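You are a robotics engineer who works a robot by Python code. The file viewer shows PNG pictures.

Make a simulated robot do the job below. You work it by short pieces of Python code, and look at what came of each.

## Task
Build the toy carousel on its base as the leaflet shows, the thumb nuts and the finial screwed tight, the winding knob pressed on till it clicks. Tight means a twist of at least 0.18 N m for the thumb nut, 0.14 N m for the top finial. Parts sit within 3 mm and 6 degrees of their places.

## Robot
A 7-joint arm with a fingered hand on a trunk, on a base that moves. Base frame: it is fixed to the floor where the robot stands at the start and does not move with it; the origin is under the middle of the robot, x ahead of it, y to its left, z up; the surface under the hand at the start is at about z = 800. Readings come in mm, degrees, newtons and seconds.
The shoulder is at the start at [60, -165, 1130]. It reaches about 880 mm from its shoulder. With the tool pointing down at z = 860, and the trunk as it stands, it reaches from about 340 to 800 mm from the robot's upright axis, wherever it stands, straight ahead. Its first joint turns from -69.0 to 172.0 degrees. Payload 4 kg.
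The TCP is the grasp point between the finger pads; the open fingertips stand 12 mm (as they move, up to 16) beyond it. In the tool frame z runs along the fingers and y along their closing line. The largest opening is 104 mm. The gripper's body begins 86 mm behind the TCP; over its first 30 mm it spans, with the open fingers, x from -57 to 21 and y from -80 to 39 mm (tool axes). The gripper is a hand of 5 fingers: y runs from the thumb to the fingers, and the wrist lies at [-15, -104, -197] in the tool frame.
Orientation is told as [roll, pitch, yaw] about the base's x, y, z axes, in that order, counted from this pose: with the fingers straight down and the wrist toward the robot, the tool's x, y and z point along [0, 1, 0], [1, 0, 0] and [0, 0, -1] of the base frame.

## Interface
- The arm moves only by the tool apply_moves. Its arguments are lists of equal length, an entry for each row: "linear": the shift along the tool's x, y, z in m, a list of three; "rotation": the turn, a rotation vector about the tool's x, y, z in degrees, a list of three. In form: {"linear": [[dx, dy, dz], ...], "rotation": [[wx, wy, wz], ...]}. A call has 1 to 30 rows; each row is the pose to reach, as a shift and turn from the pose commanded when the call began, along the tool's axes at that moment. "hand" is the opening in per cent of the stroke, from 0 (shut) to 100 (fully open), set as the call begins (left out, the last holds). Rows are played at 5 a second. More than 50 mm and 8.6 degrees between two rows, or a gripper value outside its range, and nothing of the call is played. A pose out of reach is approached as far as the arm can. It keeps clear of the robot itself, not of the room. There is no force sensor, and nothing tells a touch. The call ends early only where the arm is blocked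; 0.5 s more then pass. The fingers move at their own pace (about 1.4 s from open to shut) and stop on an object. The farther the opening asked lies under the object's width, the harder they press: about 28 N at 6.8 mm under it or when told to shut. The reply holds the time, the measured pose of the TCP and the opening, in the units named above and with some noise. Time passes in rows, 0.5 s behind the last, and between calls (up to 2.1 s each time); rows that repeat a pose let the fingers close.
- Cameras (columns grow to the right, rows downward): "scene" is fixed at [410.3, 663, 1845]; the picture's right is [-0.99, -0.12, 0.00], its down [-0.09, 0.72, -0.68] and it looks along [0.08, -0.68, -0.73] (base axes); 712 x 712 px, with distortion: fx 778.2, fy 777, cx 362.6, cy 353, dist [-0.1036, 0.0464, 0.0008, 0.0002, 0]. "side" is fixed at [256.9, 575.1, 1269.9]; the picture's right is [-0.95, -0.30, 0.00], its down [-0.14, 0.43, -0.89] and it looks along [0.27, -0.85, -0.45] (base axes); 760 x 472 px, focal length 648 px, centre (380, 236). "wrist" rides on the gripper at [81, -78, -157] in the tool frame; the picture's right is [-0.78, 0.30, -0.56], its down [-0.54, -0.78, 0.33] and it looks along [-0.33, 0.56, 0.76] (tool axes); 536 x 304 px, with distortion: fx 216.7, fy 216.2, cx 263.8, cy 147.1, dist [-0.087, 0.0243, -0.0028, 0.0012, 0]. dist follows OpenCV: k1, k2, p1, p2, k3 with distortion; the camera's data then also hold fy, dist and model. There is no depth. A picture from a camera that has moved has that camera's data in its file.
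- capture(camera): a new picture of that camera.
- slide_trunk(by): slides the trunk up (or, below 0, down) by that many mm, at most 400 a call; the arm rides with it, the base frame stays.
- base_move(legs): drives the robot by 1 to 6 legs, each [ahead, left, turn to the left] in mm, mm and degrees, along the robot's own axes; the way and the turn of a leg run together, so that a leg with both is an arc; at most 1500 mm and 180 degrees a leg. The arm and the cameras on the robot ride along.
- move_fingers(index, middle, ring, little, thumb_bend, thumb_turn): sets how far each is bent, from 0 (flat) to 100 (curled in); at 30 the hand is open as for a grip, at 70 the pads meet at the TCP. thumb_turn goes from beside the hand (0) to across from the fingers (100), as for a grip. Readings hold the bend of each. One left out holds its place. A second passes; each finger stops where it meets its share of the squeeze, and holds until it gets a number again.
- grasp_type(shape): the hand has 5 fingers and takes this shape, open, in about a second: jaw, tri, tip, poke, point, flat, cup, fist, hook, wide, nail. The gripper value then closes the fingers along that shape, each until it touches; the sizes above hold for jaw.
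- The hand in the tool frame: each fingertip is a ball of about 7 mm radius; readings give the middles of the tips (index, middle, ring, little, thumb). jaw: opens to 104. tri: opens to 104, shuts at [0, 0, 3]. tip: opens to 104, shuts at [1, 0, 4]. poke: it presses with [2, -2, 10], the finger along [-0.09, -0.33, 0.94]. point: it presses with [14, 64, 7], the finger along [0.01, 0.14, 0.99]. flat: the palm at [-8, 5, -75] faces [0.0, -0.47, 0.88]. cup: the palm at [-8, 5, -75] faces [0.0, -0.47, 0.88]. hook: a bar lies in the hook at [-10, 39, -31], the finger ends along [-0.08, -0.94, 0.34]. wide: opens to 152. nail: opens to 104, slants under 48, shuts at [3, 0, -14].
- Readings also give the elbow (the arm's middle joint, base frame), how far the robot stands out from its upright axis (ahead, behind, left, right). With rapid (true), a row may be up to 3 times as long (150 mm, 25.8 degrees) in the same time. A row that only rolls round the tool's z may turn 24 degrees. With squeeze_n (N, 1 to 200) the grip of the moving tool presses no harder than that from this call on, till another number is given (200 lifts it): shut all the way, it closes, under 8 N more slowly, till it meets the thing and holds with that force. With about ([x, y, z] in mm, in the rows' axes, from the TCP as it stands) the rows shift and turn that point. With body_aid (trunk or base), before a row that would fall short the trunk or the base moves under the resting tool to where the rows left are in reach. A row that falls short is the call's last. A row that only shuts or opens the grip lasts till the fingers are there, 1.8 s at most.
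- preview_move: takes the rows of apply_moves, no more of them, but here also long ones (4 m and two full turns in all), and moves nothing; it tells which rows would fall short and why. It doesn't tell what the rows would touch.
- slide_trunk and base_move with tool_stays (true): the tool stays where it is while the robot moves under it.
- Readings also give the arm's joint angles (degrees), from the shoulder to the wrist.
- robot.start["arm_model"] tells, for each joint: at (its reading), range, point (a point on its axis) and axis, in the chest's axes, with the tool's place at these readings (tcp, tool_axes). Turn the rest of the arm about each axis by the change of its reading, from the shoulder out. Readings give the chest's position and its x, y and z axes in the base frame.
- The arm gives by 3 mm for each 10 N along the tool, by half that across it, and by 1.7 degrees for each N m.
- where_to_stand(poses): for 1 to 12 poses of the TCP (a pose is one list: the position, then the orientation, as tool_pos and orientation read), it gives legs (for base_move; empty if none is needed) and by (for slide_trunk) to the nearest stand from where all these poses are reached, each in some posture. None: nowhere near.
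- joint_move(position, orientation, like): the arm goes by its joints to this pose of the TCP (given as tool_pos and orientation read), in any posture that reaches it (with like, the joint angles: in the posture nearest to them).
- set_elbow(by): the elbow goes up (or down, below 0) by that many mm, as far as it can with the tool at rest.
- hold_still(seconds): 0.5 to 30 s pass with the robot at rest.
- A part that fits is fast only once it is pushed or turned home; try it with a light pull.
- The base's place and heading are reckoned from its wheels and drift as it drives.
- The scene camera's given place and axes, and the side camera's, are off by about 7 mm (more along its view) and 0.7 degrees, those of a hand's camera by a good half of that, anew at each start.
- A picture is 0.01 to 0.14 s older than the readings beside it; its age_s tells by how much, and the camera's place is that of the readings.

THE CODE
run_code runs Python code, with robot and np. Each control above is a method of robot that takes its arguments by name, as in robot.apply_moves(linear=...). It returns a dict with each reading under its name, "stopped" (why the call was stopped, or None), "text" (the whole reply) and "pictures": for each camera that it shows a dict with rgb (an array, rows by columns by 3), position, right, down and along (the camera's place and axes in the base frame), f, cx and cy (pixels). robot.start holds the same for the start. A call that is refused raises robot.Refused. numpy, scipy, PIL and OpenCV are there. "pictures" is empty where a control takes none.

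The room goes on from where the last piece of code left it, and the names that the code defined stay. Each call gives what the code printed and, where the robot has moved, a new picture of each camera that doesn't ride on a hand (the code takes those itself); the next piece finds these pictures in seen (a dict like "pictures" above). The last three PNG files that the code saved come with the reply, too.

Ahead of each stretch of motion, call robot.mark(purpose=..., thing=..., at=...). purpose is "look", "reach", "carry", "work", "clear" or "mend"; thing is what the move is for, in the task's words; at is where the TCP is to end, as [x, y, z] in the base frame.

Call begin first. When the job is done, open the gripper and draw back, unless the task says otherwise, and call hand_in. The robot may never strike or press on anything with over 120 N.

Request:
begin()

```text
The code runs in /workdir/runs/start0.
t: 0.0
tool_pos: [518.3, -67.1, 1053.5]
orientation: [0.1, 0.1, 0.0]
grip_width: 103.6
shape: jaw
bend: [30.0, 30.0, 30.0, 30.0, 30.0, 97.0]
fingertips: [[5.4, 58.3, 2.7], [-10.3, 59.1, 4.4], [-28.4, 59.3, 0.8], [-43.1, 56.9, -18.8], [0.1, -59.1, 2.2]]
joint angles: [86.0, 38.2, -62.3, 116.6, -118.6, 103.0, -112.8]
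elbow: [337.7, -363.0, 1122.0]
trunk travel left (down, up): [-625.0, 285.0]
robot x, y, heading: [0.5, -2.9, -0.1]
stands out: [594.0, 240.0, 240.0, 439.0]
chest position: [3.0, -2.4, 1129.0]
chest axes: [[1.0, 0.0, -0.0026], [0.0, 1.0, 0.0023], [0.0026, -0.0023, 1.0]]
at 0 s; pictures: scene, side
```

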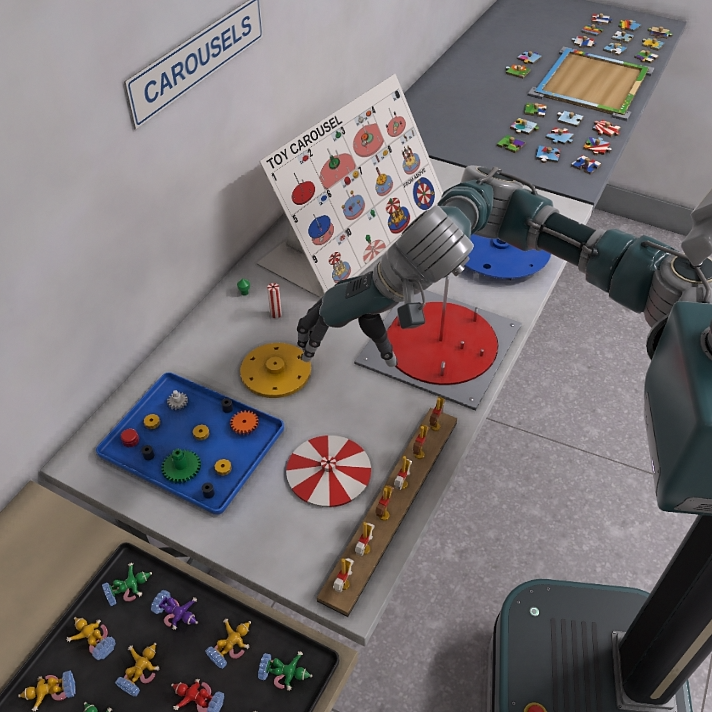

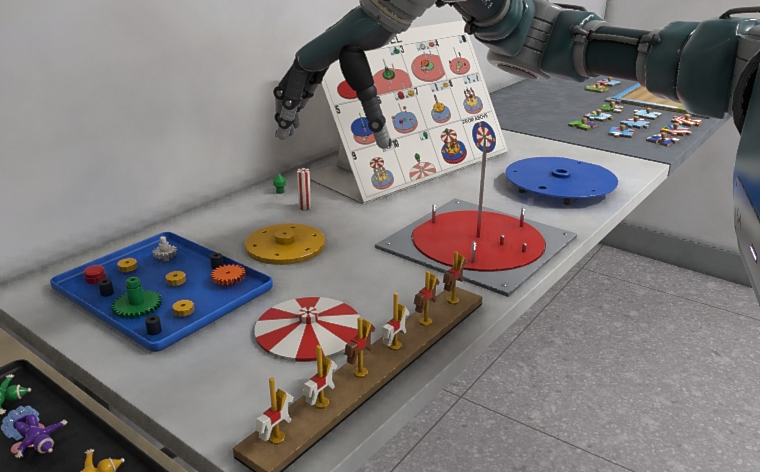

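```python
import cv2, os
from PIL import Image
print(robot.start.keys())
print(robot.start['text'])
print(robot.start['arm_model'])
P={}
for c in ['scene','side','wrist']:
    r=robot.capture(camera=c)
    P[c]=r['pictures'][c]
    print(c,{k:v for k,v in P[c].items() if k!='rgb'})
def crop(p,box,s=4,name='a.png'):
    im=Image.fromarray(p['rgb'] if isinstance(p,dict) else p).crop(box)
    im=im.resize((int(im.width*s),int(im.height*s)),Image.LANCZOS); im.save(name)
crop(P['scene'],(250,60,460,300),5,'a.png')
crop(P['side'],(310,10,520,210),5,'b.png')
crop(P['wrist'],(0,0,536,304),2,'c.png')
```

```text
dict_keys(['stopped', 'text', 't', 'tool_pos', 'orientation', 'grip_width', 'shape', 'bend', 'fingertips', 'joint angles', 'elbow', 'trunk travel left (down, up)', 'robot x, y, heading', 'stands out', 'chest position', 'chest axes', 'pictures', 'arm_model'])
t: 0.0
tool_pos: [518.3, -67.1, 1053.5]
orientation: [0.1, 0.1, 0.0]
grip_width: 103.6
shape: jaw
bend: [30.0, 30.0, 30.0, 30.0, 30.0, 97.0]
fingertips: [[5.4, 58.3, 2.7], [-10.3, 59.1, 4.4], [-28.4, 59.3, 0.8], [-43.1, 56.9, -18.8], [0.1, -59.1, 2.2]]
joint angles: [86.0, 38.2, -62.3, 116.6, -118.6, 103.0, -112.8]
elbow: [337.7, -363.0, 1122.0]
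trunk travel left (down, up): [-625.0, 285.0]
robot x, y, heading: [0.5, -2.9, -0.1]
stands out: [594.0, 240.0, 240.0, 439.0]
chest position: [3.0, -2.4, 1129.0]
chest axes: [[1.0, 0.0, -0.0026], [0.0, 1.0, 0.0023], [0.0026, -0.0023, 1.0]]
{'at': [85.95, 38.18, -62.26, 116.65, -118.62, 102.98, -112.77], 'range': [[-66.0, 170.0], [-23.0, 147.0], [-147.0, 147.0], [2.0, 144.0], [-164.0, 164.0], [-115.0, 115.0], [-172.0, 172.0]], 'point': [[57.0, -92.4, 0.3], [57.0, -162.4, 0.4], [137.0, -225.5, -4.9], [335.2, -358.7, -8.7], [371.2, -271.4, 35.5], [407.0, -75.5, 123.4], [440.3, -75.7, 79.6]], 'axis': [[0.0, -1.0, 0.0023], [-0.0679, -0.0023, -0.9977], [0.7843, -0.6182, -0.052], [-0.227, -0.3639, 0.9034], [0.1644, 0.9, 0.4038], [-0.734, 0.3851, -0.5595], [0.6052, -0.0029, -0.796]], 'slides': [False, False, False, False, False, False, False], 'tcp': [512.3, -61.2, -73.5], 'tool_axes': [[0.0001, 1.0, -0.0036], [1.0, -0.0001, 0.0043], [0.0043, -0.0036, -1.0]]}
scene {'position': array([ 410.3,  663. , 1845. ]), 'right': array([-0.9923, -0.1236,  0.    ]), 'down': array([-0.09  ,  0.723 , -0.6849]), 'along': array([ 0.0846, -0.6797, -0.7286]), 'f': 778.2, 'cx': 362.6, 'cy': 353.0, 'fy': 777.0, 'dist': array([-0.1036,  0.0464,  0.0008,  0.0002,  0.    ]), 'model': 'radial', 'age_s': 0.058}
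side {'position': array([ 256.9,  575.1, 1269.9]), 'right': array([-0.953, -0.303,  0.   ]), 'down': array([-0.1361,  0.4281, -0.8934]), 'along': array([ 0.2707, -0.8514, -0.4493]), 'f': 648.4, 'cx': 380.0, 'cy': 236.0, 'age_s': 0.076}
wrist {'position': array([ 439. ,   15.1, 1211.7]), 'right': array([ 0.2954, -0.7765,  0.5566]), 'down': array([-0.7773, -0.5341, -0.3328]), 'along': array([ 0.5556, -0.3343, -0.7613]), 'f': 216.7, 'cx': 263.8, 'cy': 147.1, 'fy': 216.2, 'dist': array([-0.087 ,  0.0243, -0.0028,  0.0012,  0.    ]), 'model': 'radial', 'age_s': 0.027}
at 0 s; pictures: a.png, b.png, c.png
```

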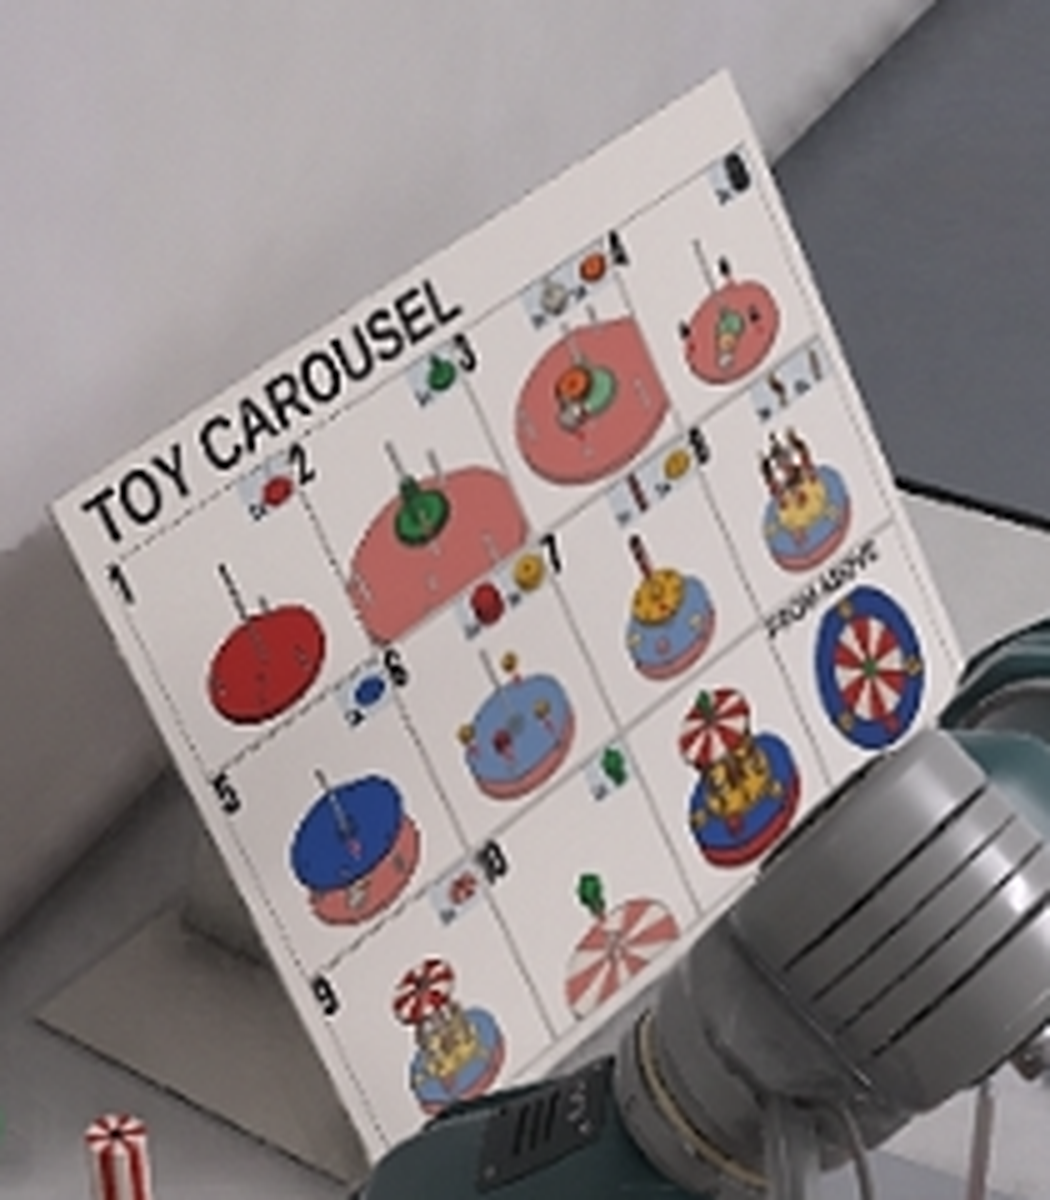

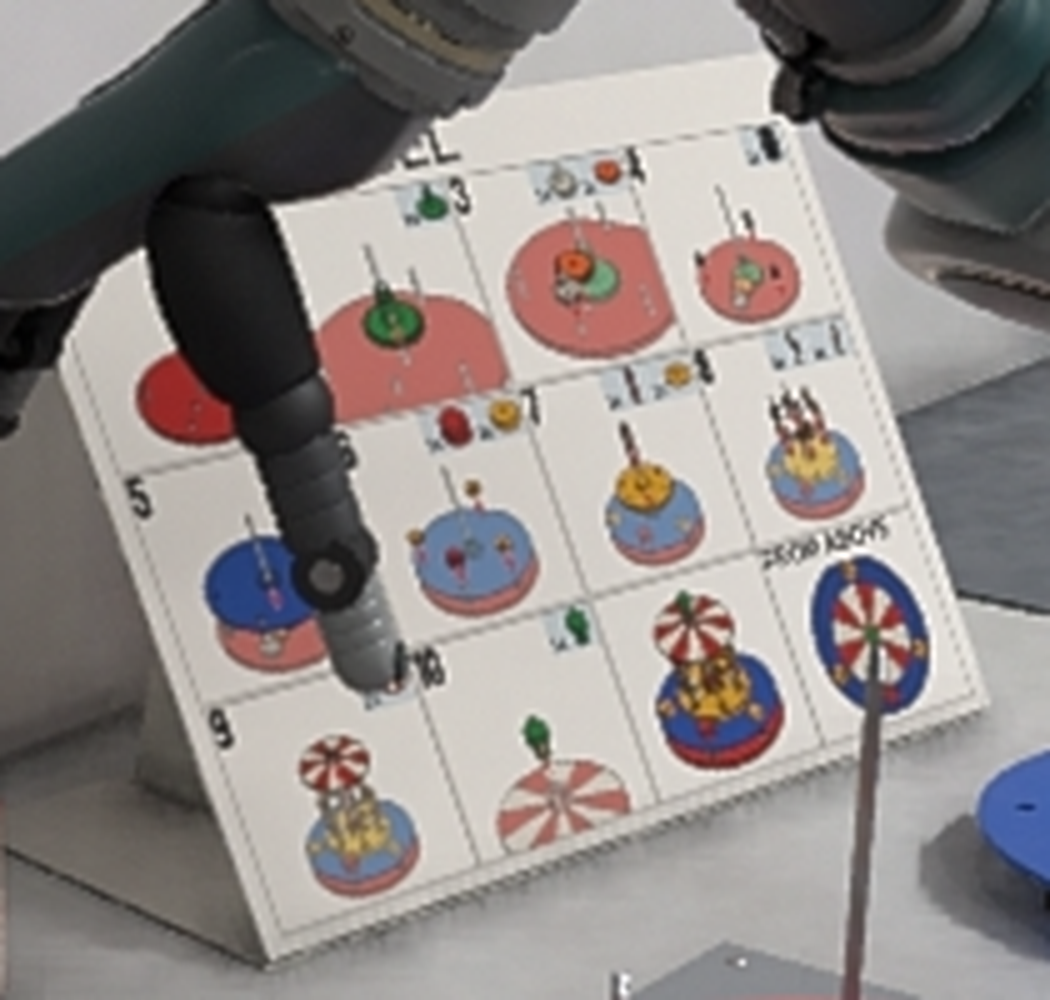

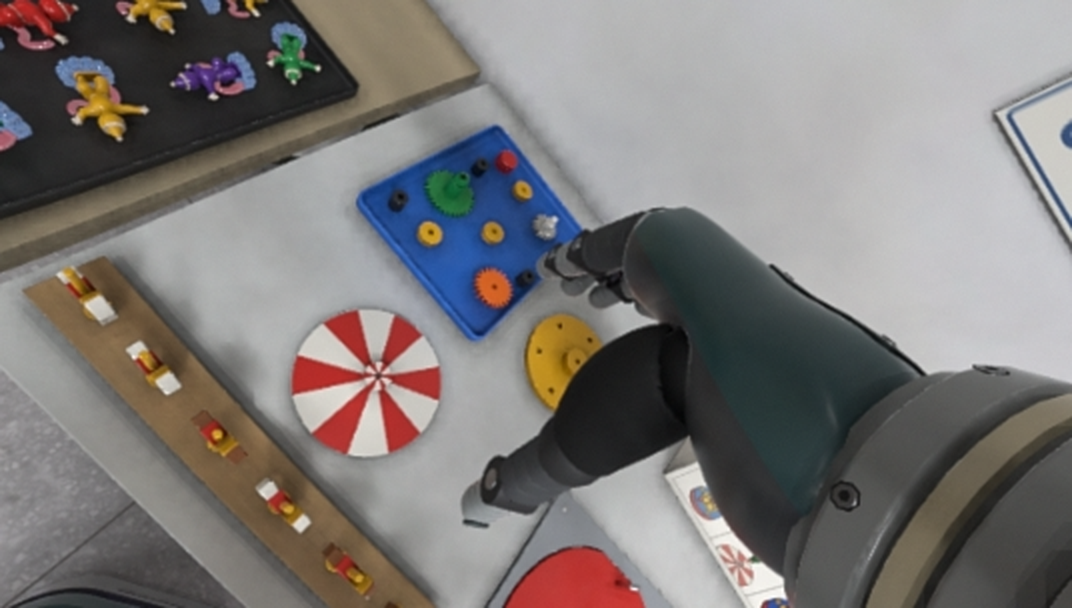

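```python
def avg(c,n=8):
    ps=[robot.capture(camera=c)['pictures'][c] for i in range(n)]
    p=dict(ps[-1]); p['rgb']=np.mean([q['rgb'].astype(float) for q in ps],0).round().astype(np.uint8)
    return p
for c in ['scene','side','wrist']:
    P[c]=avg(c,10)
P0=dict(P)
crop(P['side'],(360,140,630,310),5,'a.png')
crop(P['side'],(40,160,340,360),4.5,'b.png')
crop(P['side'],(220,240,500,472),4.5,'c.png')
print(robot.capture(camera='side')['text'])
```

```text
taken
at 0 s; pictures: a.png, b.png, c.png
```

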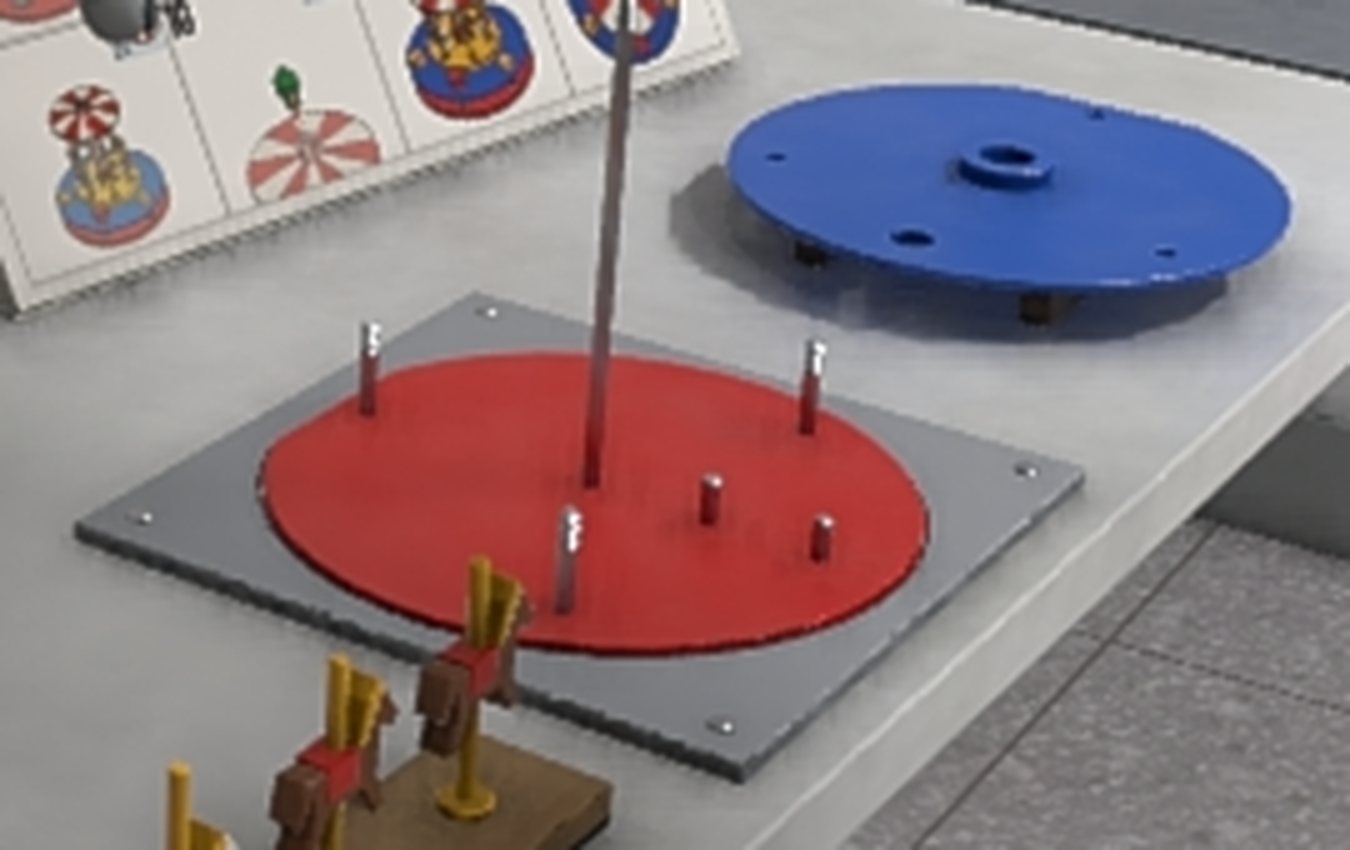

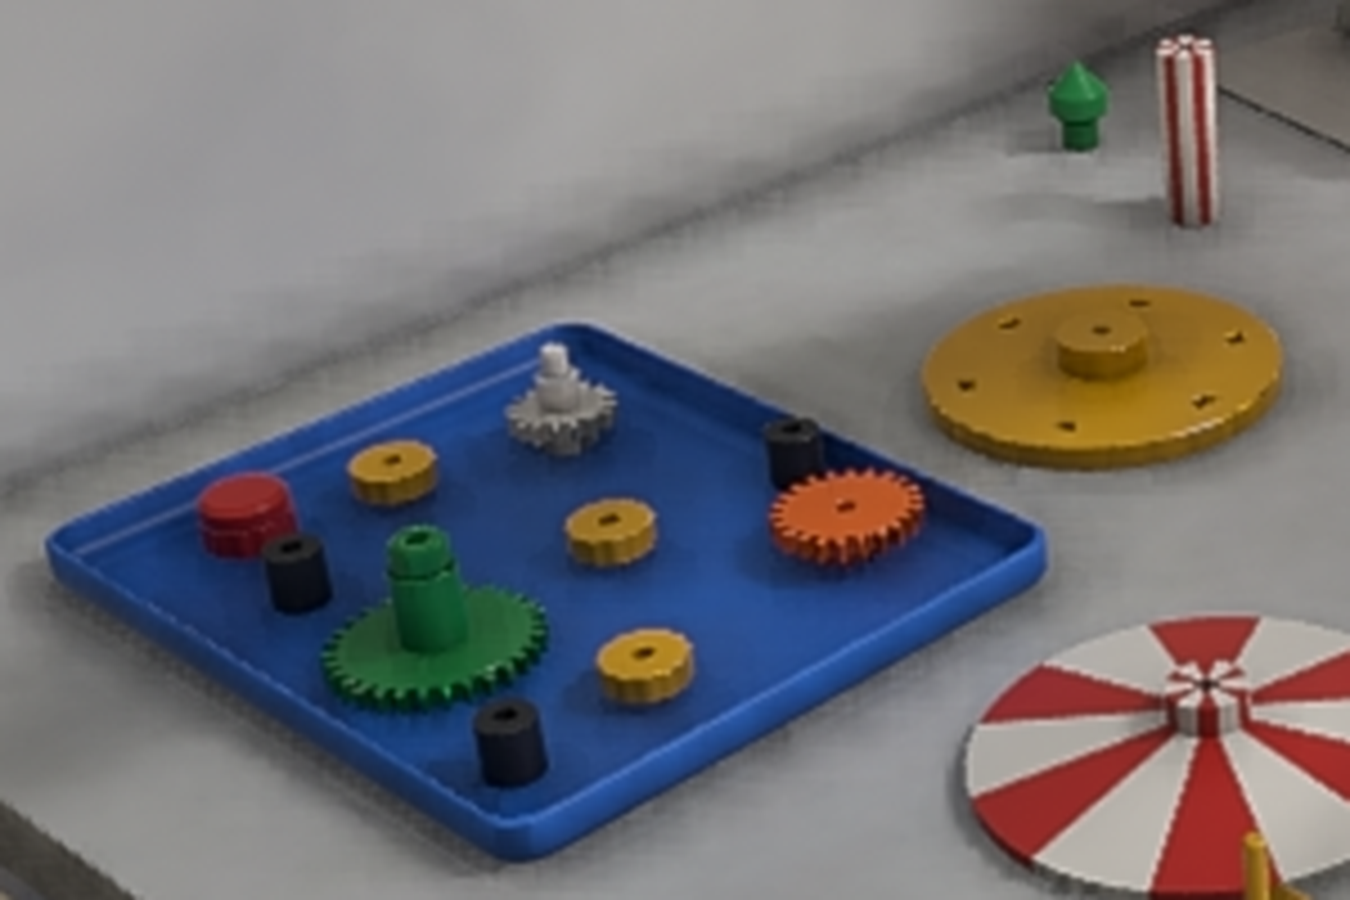

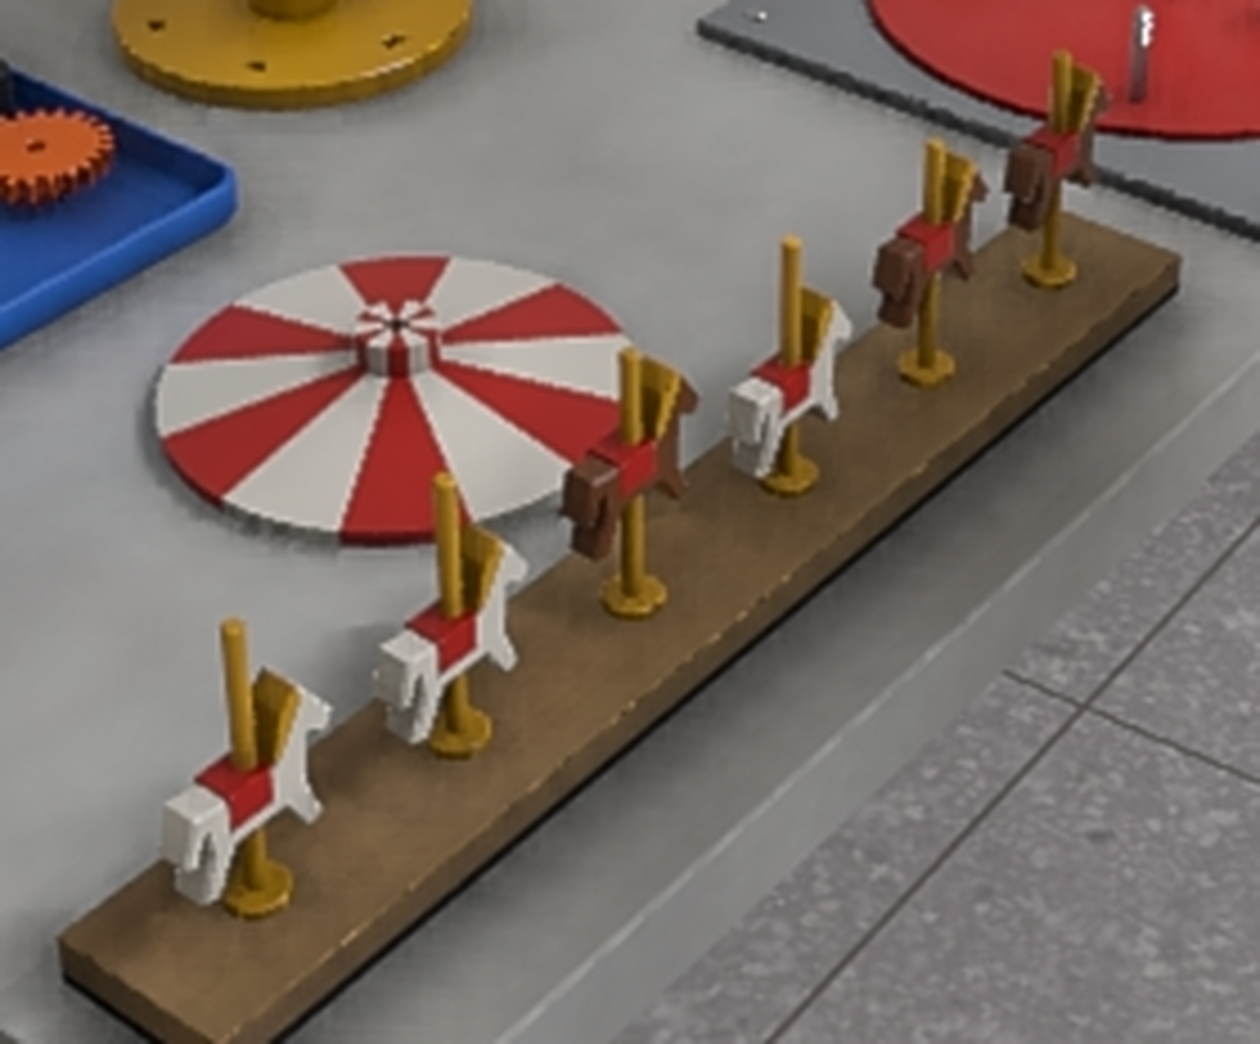

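```python
crop(P['scene'],(345,220,570,420),5,'a.png')
crop(P['scene'],(85,265,325,525),5,'b.png')
crop(P['scene'],(275,385,475,625),5,'c.png')
```

```text
at 0 s; pictures: a.png, b.png, c.png
```

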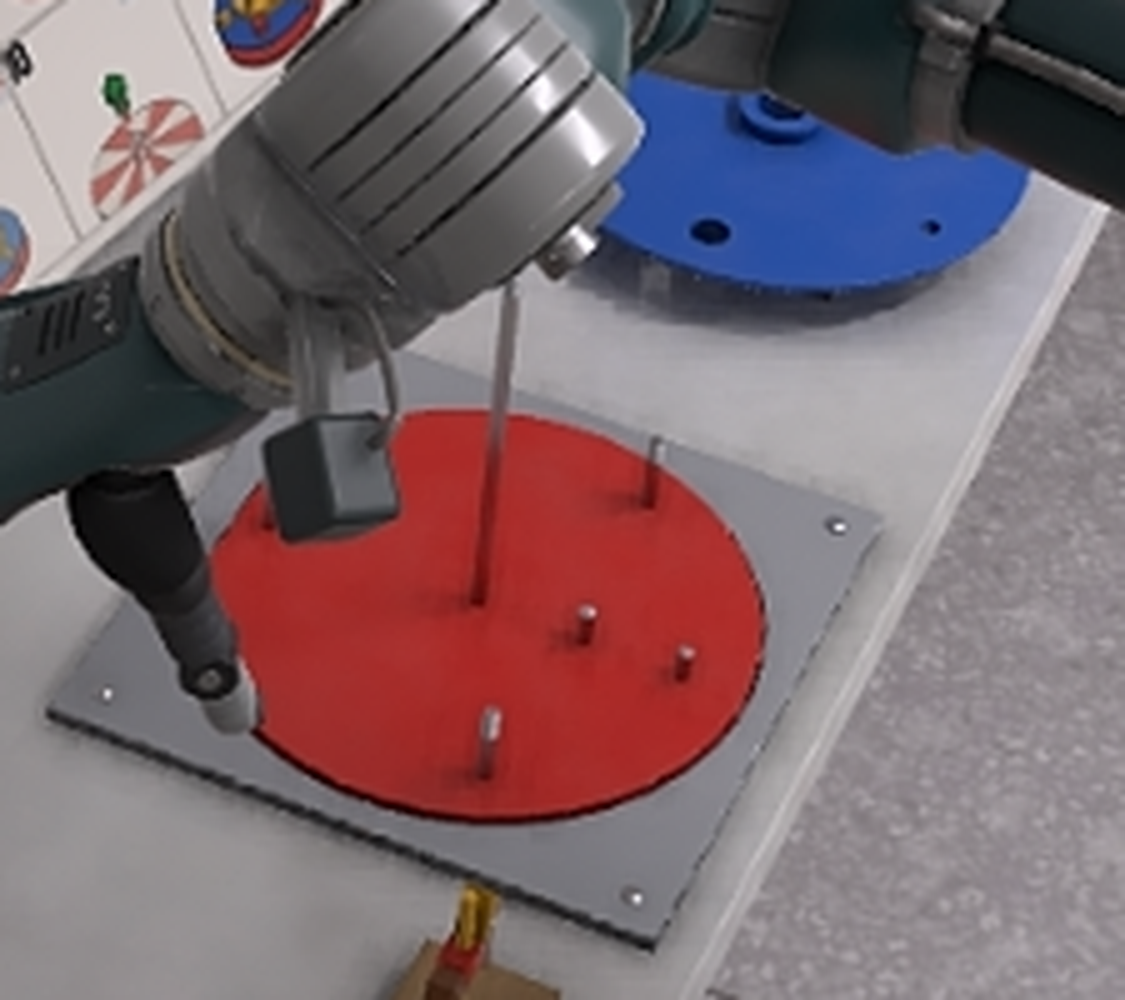

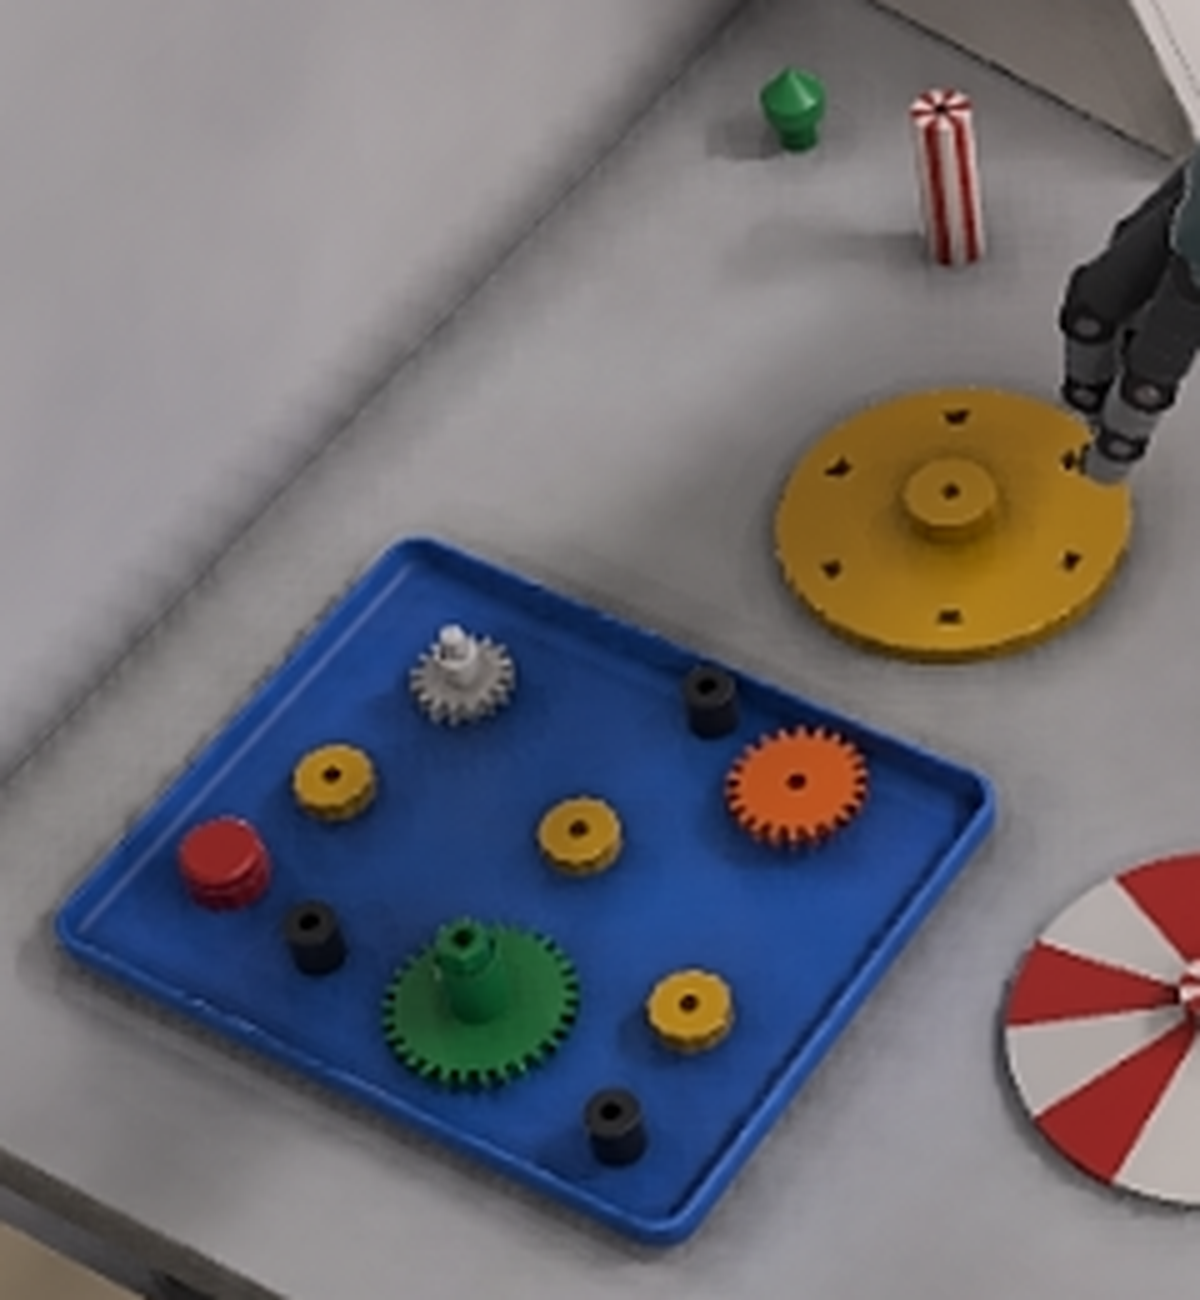

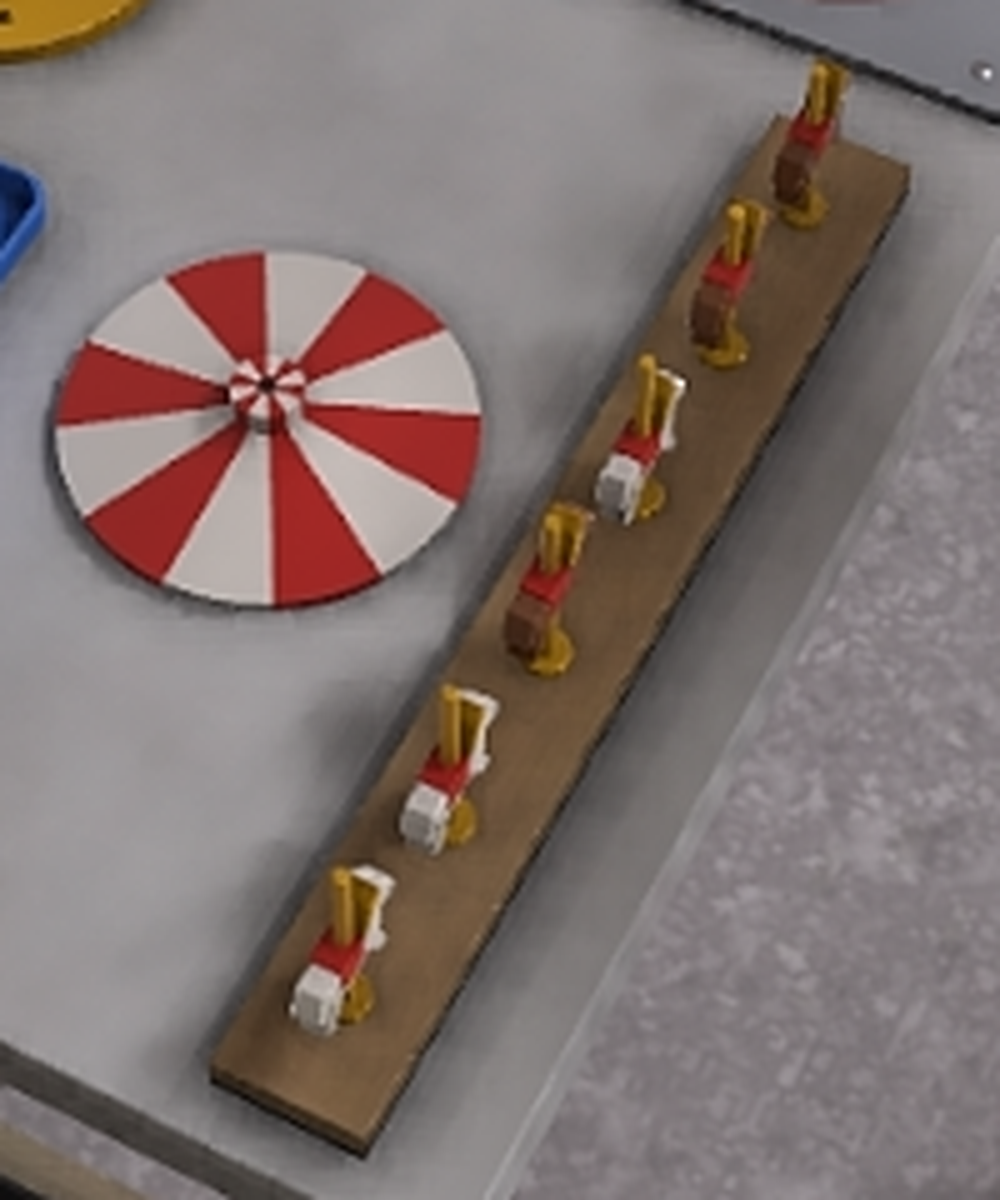

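```python
def Kd(p):
    K=np.array([[p['f'],0,p['cx']],[0,p.get('fy',p['f']),p['cy']],[0,0,1.]])
    return K,np.array(p.get('dist',np.zeros(5)),float)
def rect(p,quad,W=1600,H=1300):
    K,d=Kd(p)
    q=cv2.undistortPoints(np.array(quad,float).reshape(-1,1,2),K,d).reshape(-1,2)
    Hm=cv2.getPerspectiveTransform(np.float32([[0,0],[W,0],[W,H],[0,H]]),np.float32(q))
    g=np.stack(np.meshgrid(np.arange(W),np.arange(H)),-1).reshape(-1,1,2).astype(np.float32)
    n=cv2.perspectiveTransform(g,Hm).reshape(-1,2)
    uv=cv2.projectPoints(np.c_[n,np.ones(len(n))].astype(float),np.zeros(3),np.zeros(3),K,d)[0].reshape(H,W,2).astype(np.float32)
    return cv2.remap(p['rgb'],uv[...,0],uv[...,1],cv2.INTER_LANCZOS4)
a=rect(P['scene'],[(260,161),(395,74),(455,219),(330,305)])
Image.fromarray(a).save('a.png')
b=rect(P['side'],[(311,50),(464,21),(507.5,152),(363.5,202.5)])
Image.fromarray(b).save('b.png')
```

```text
at 0 s; pictures: a.png, b.png
```

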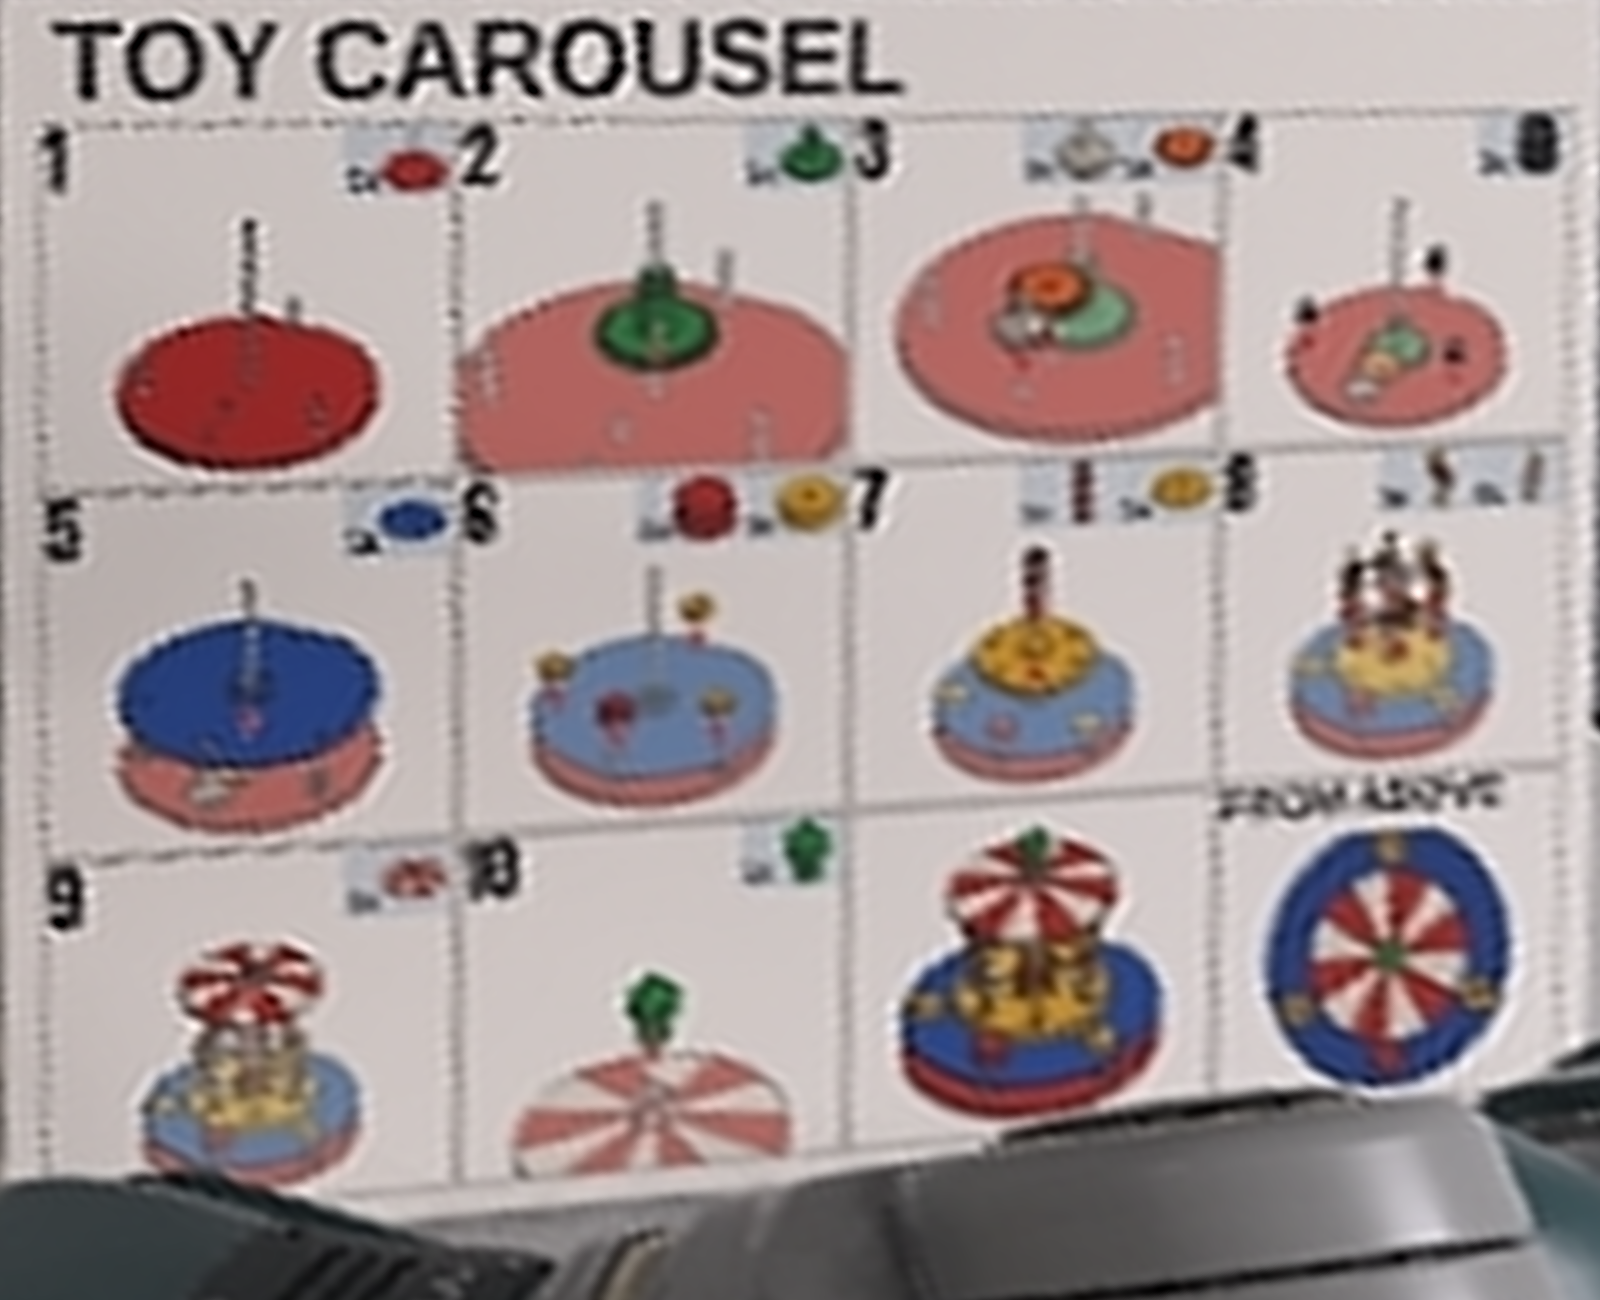

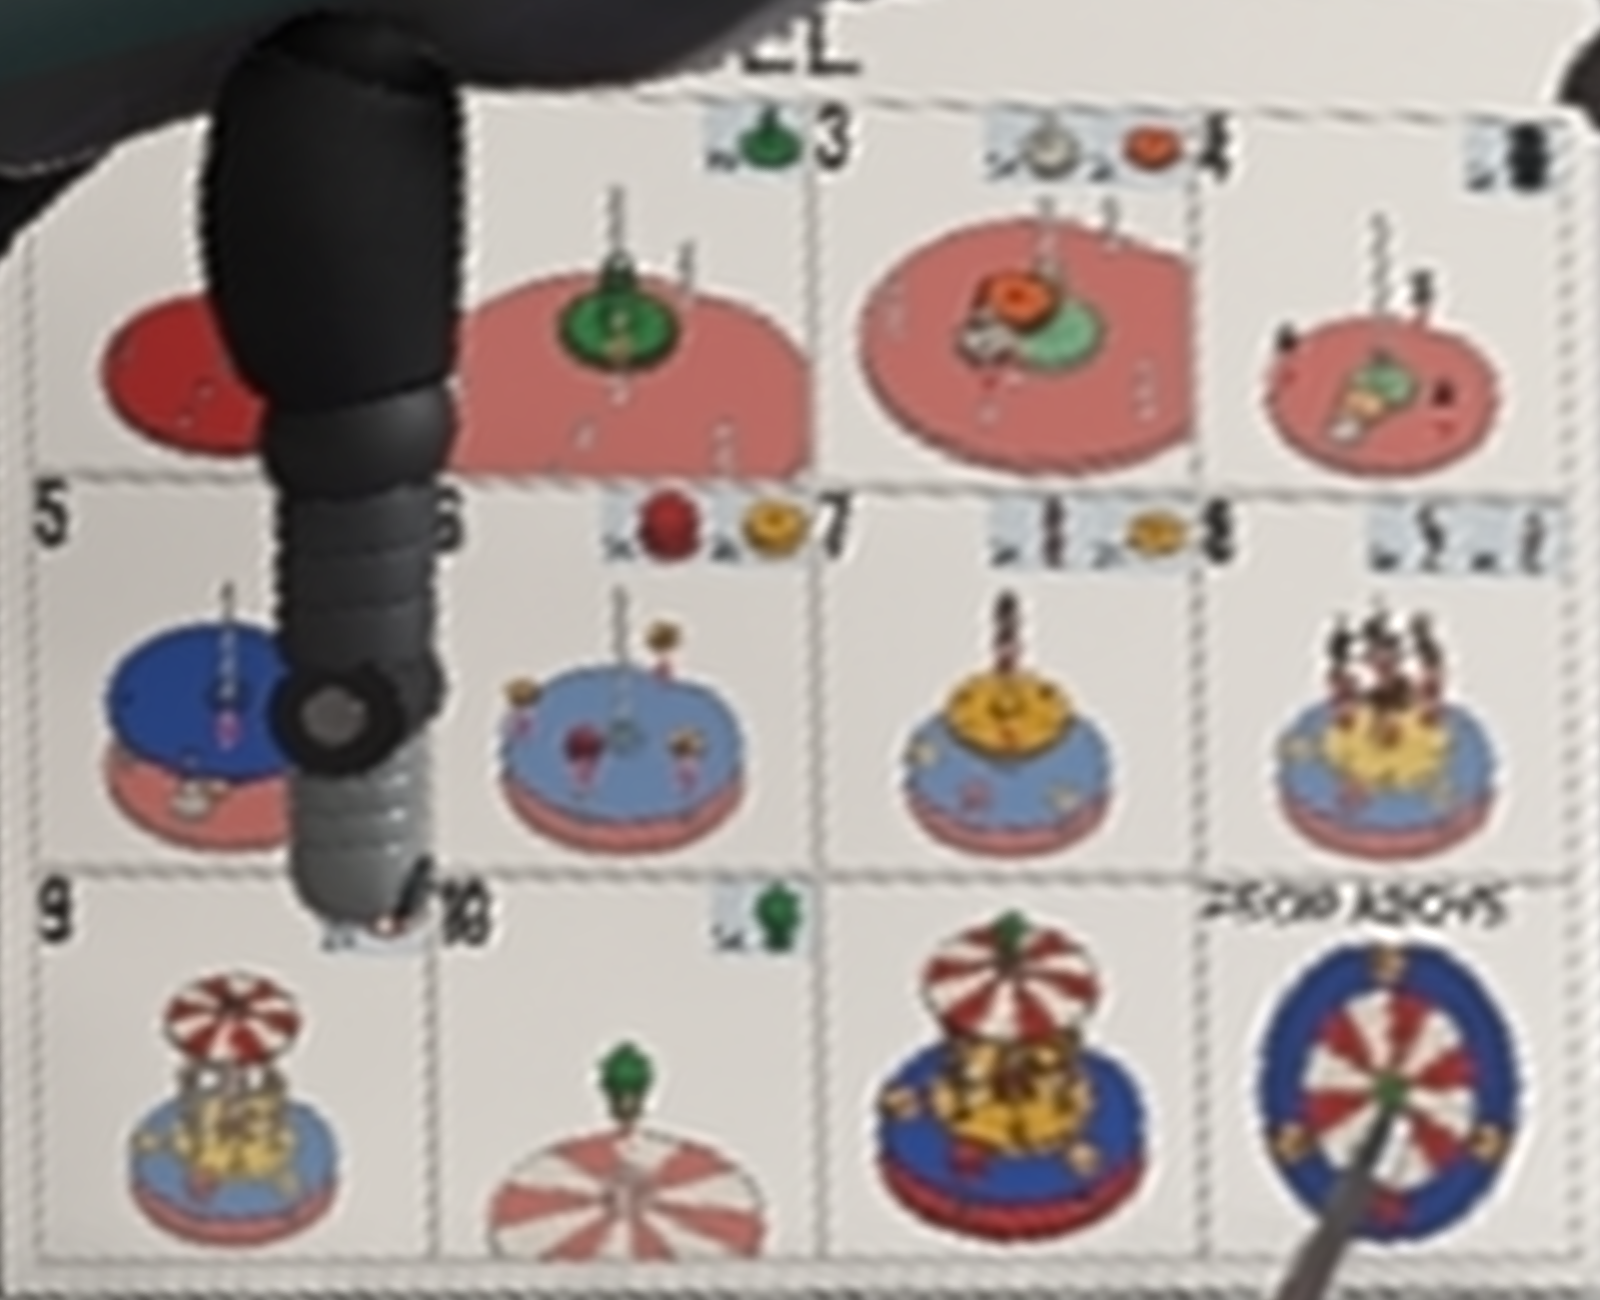

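```python
crop(P['wrist'],(130,50,330,240),7,'a.png')
crop(P['wrist'],(0,110,230,304),6,'b.png')
crop(P['wrist'],(220,220,420,304),7,'c.png')
print(robot.capture(camera='wrist').keys())
print([m for m in dir(robot) if not m.startswith('_')])
```

```text
dict_keys(['stopped', 'text', 'taken', 'pictures'])
['Refused', 'start']
at 0 s; pictures: a.png, b.png, c.png
```

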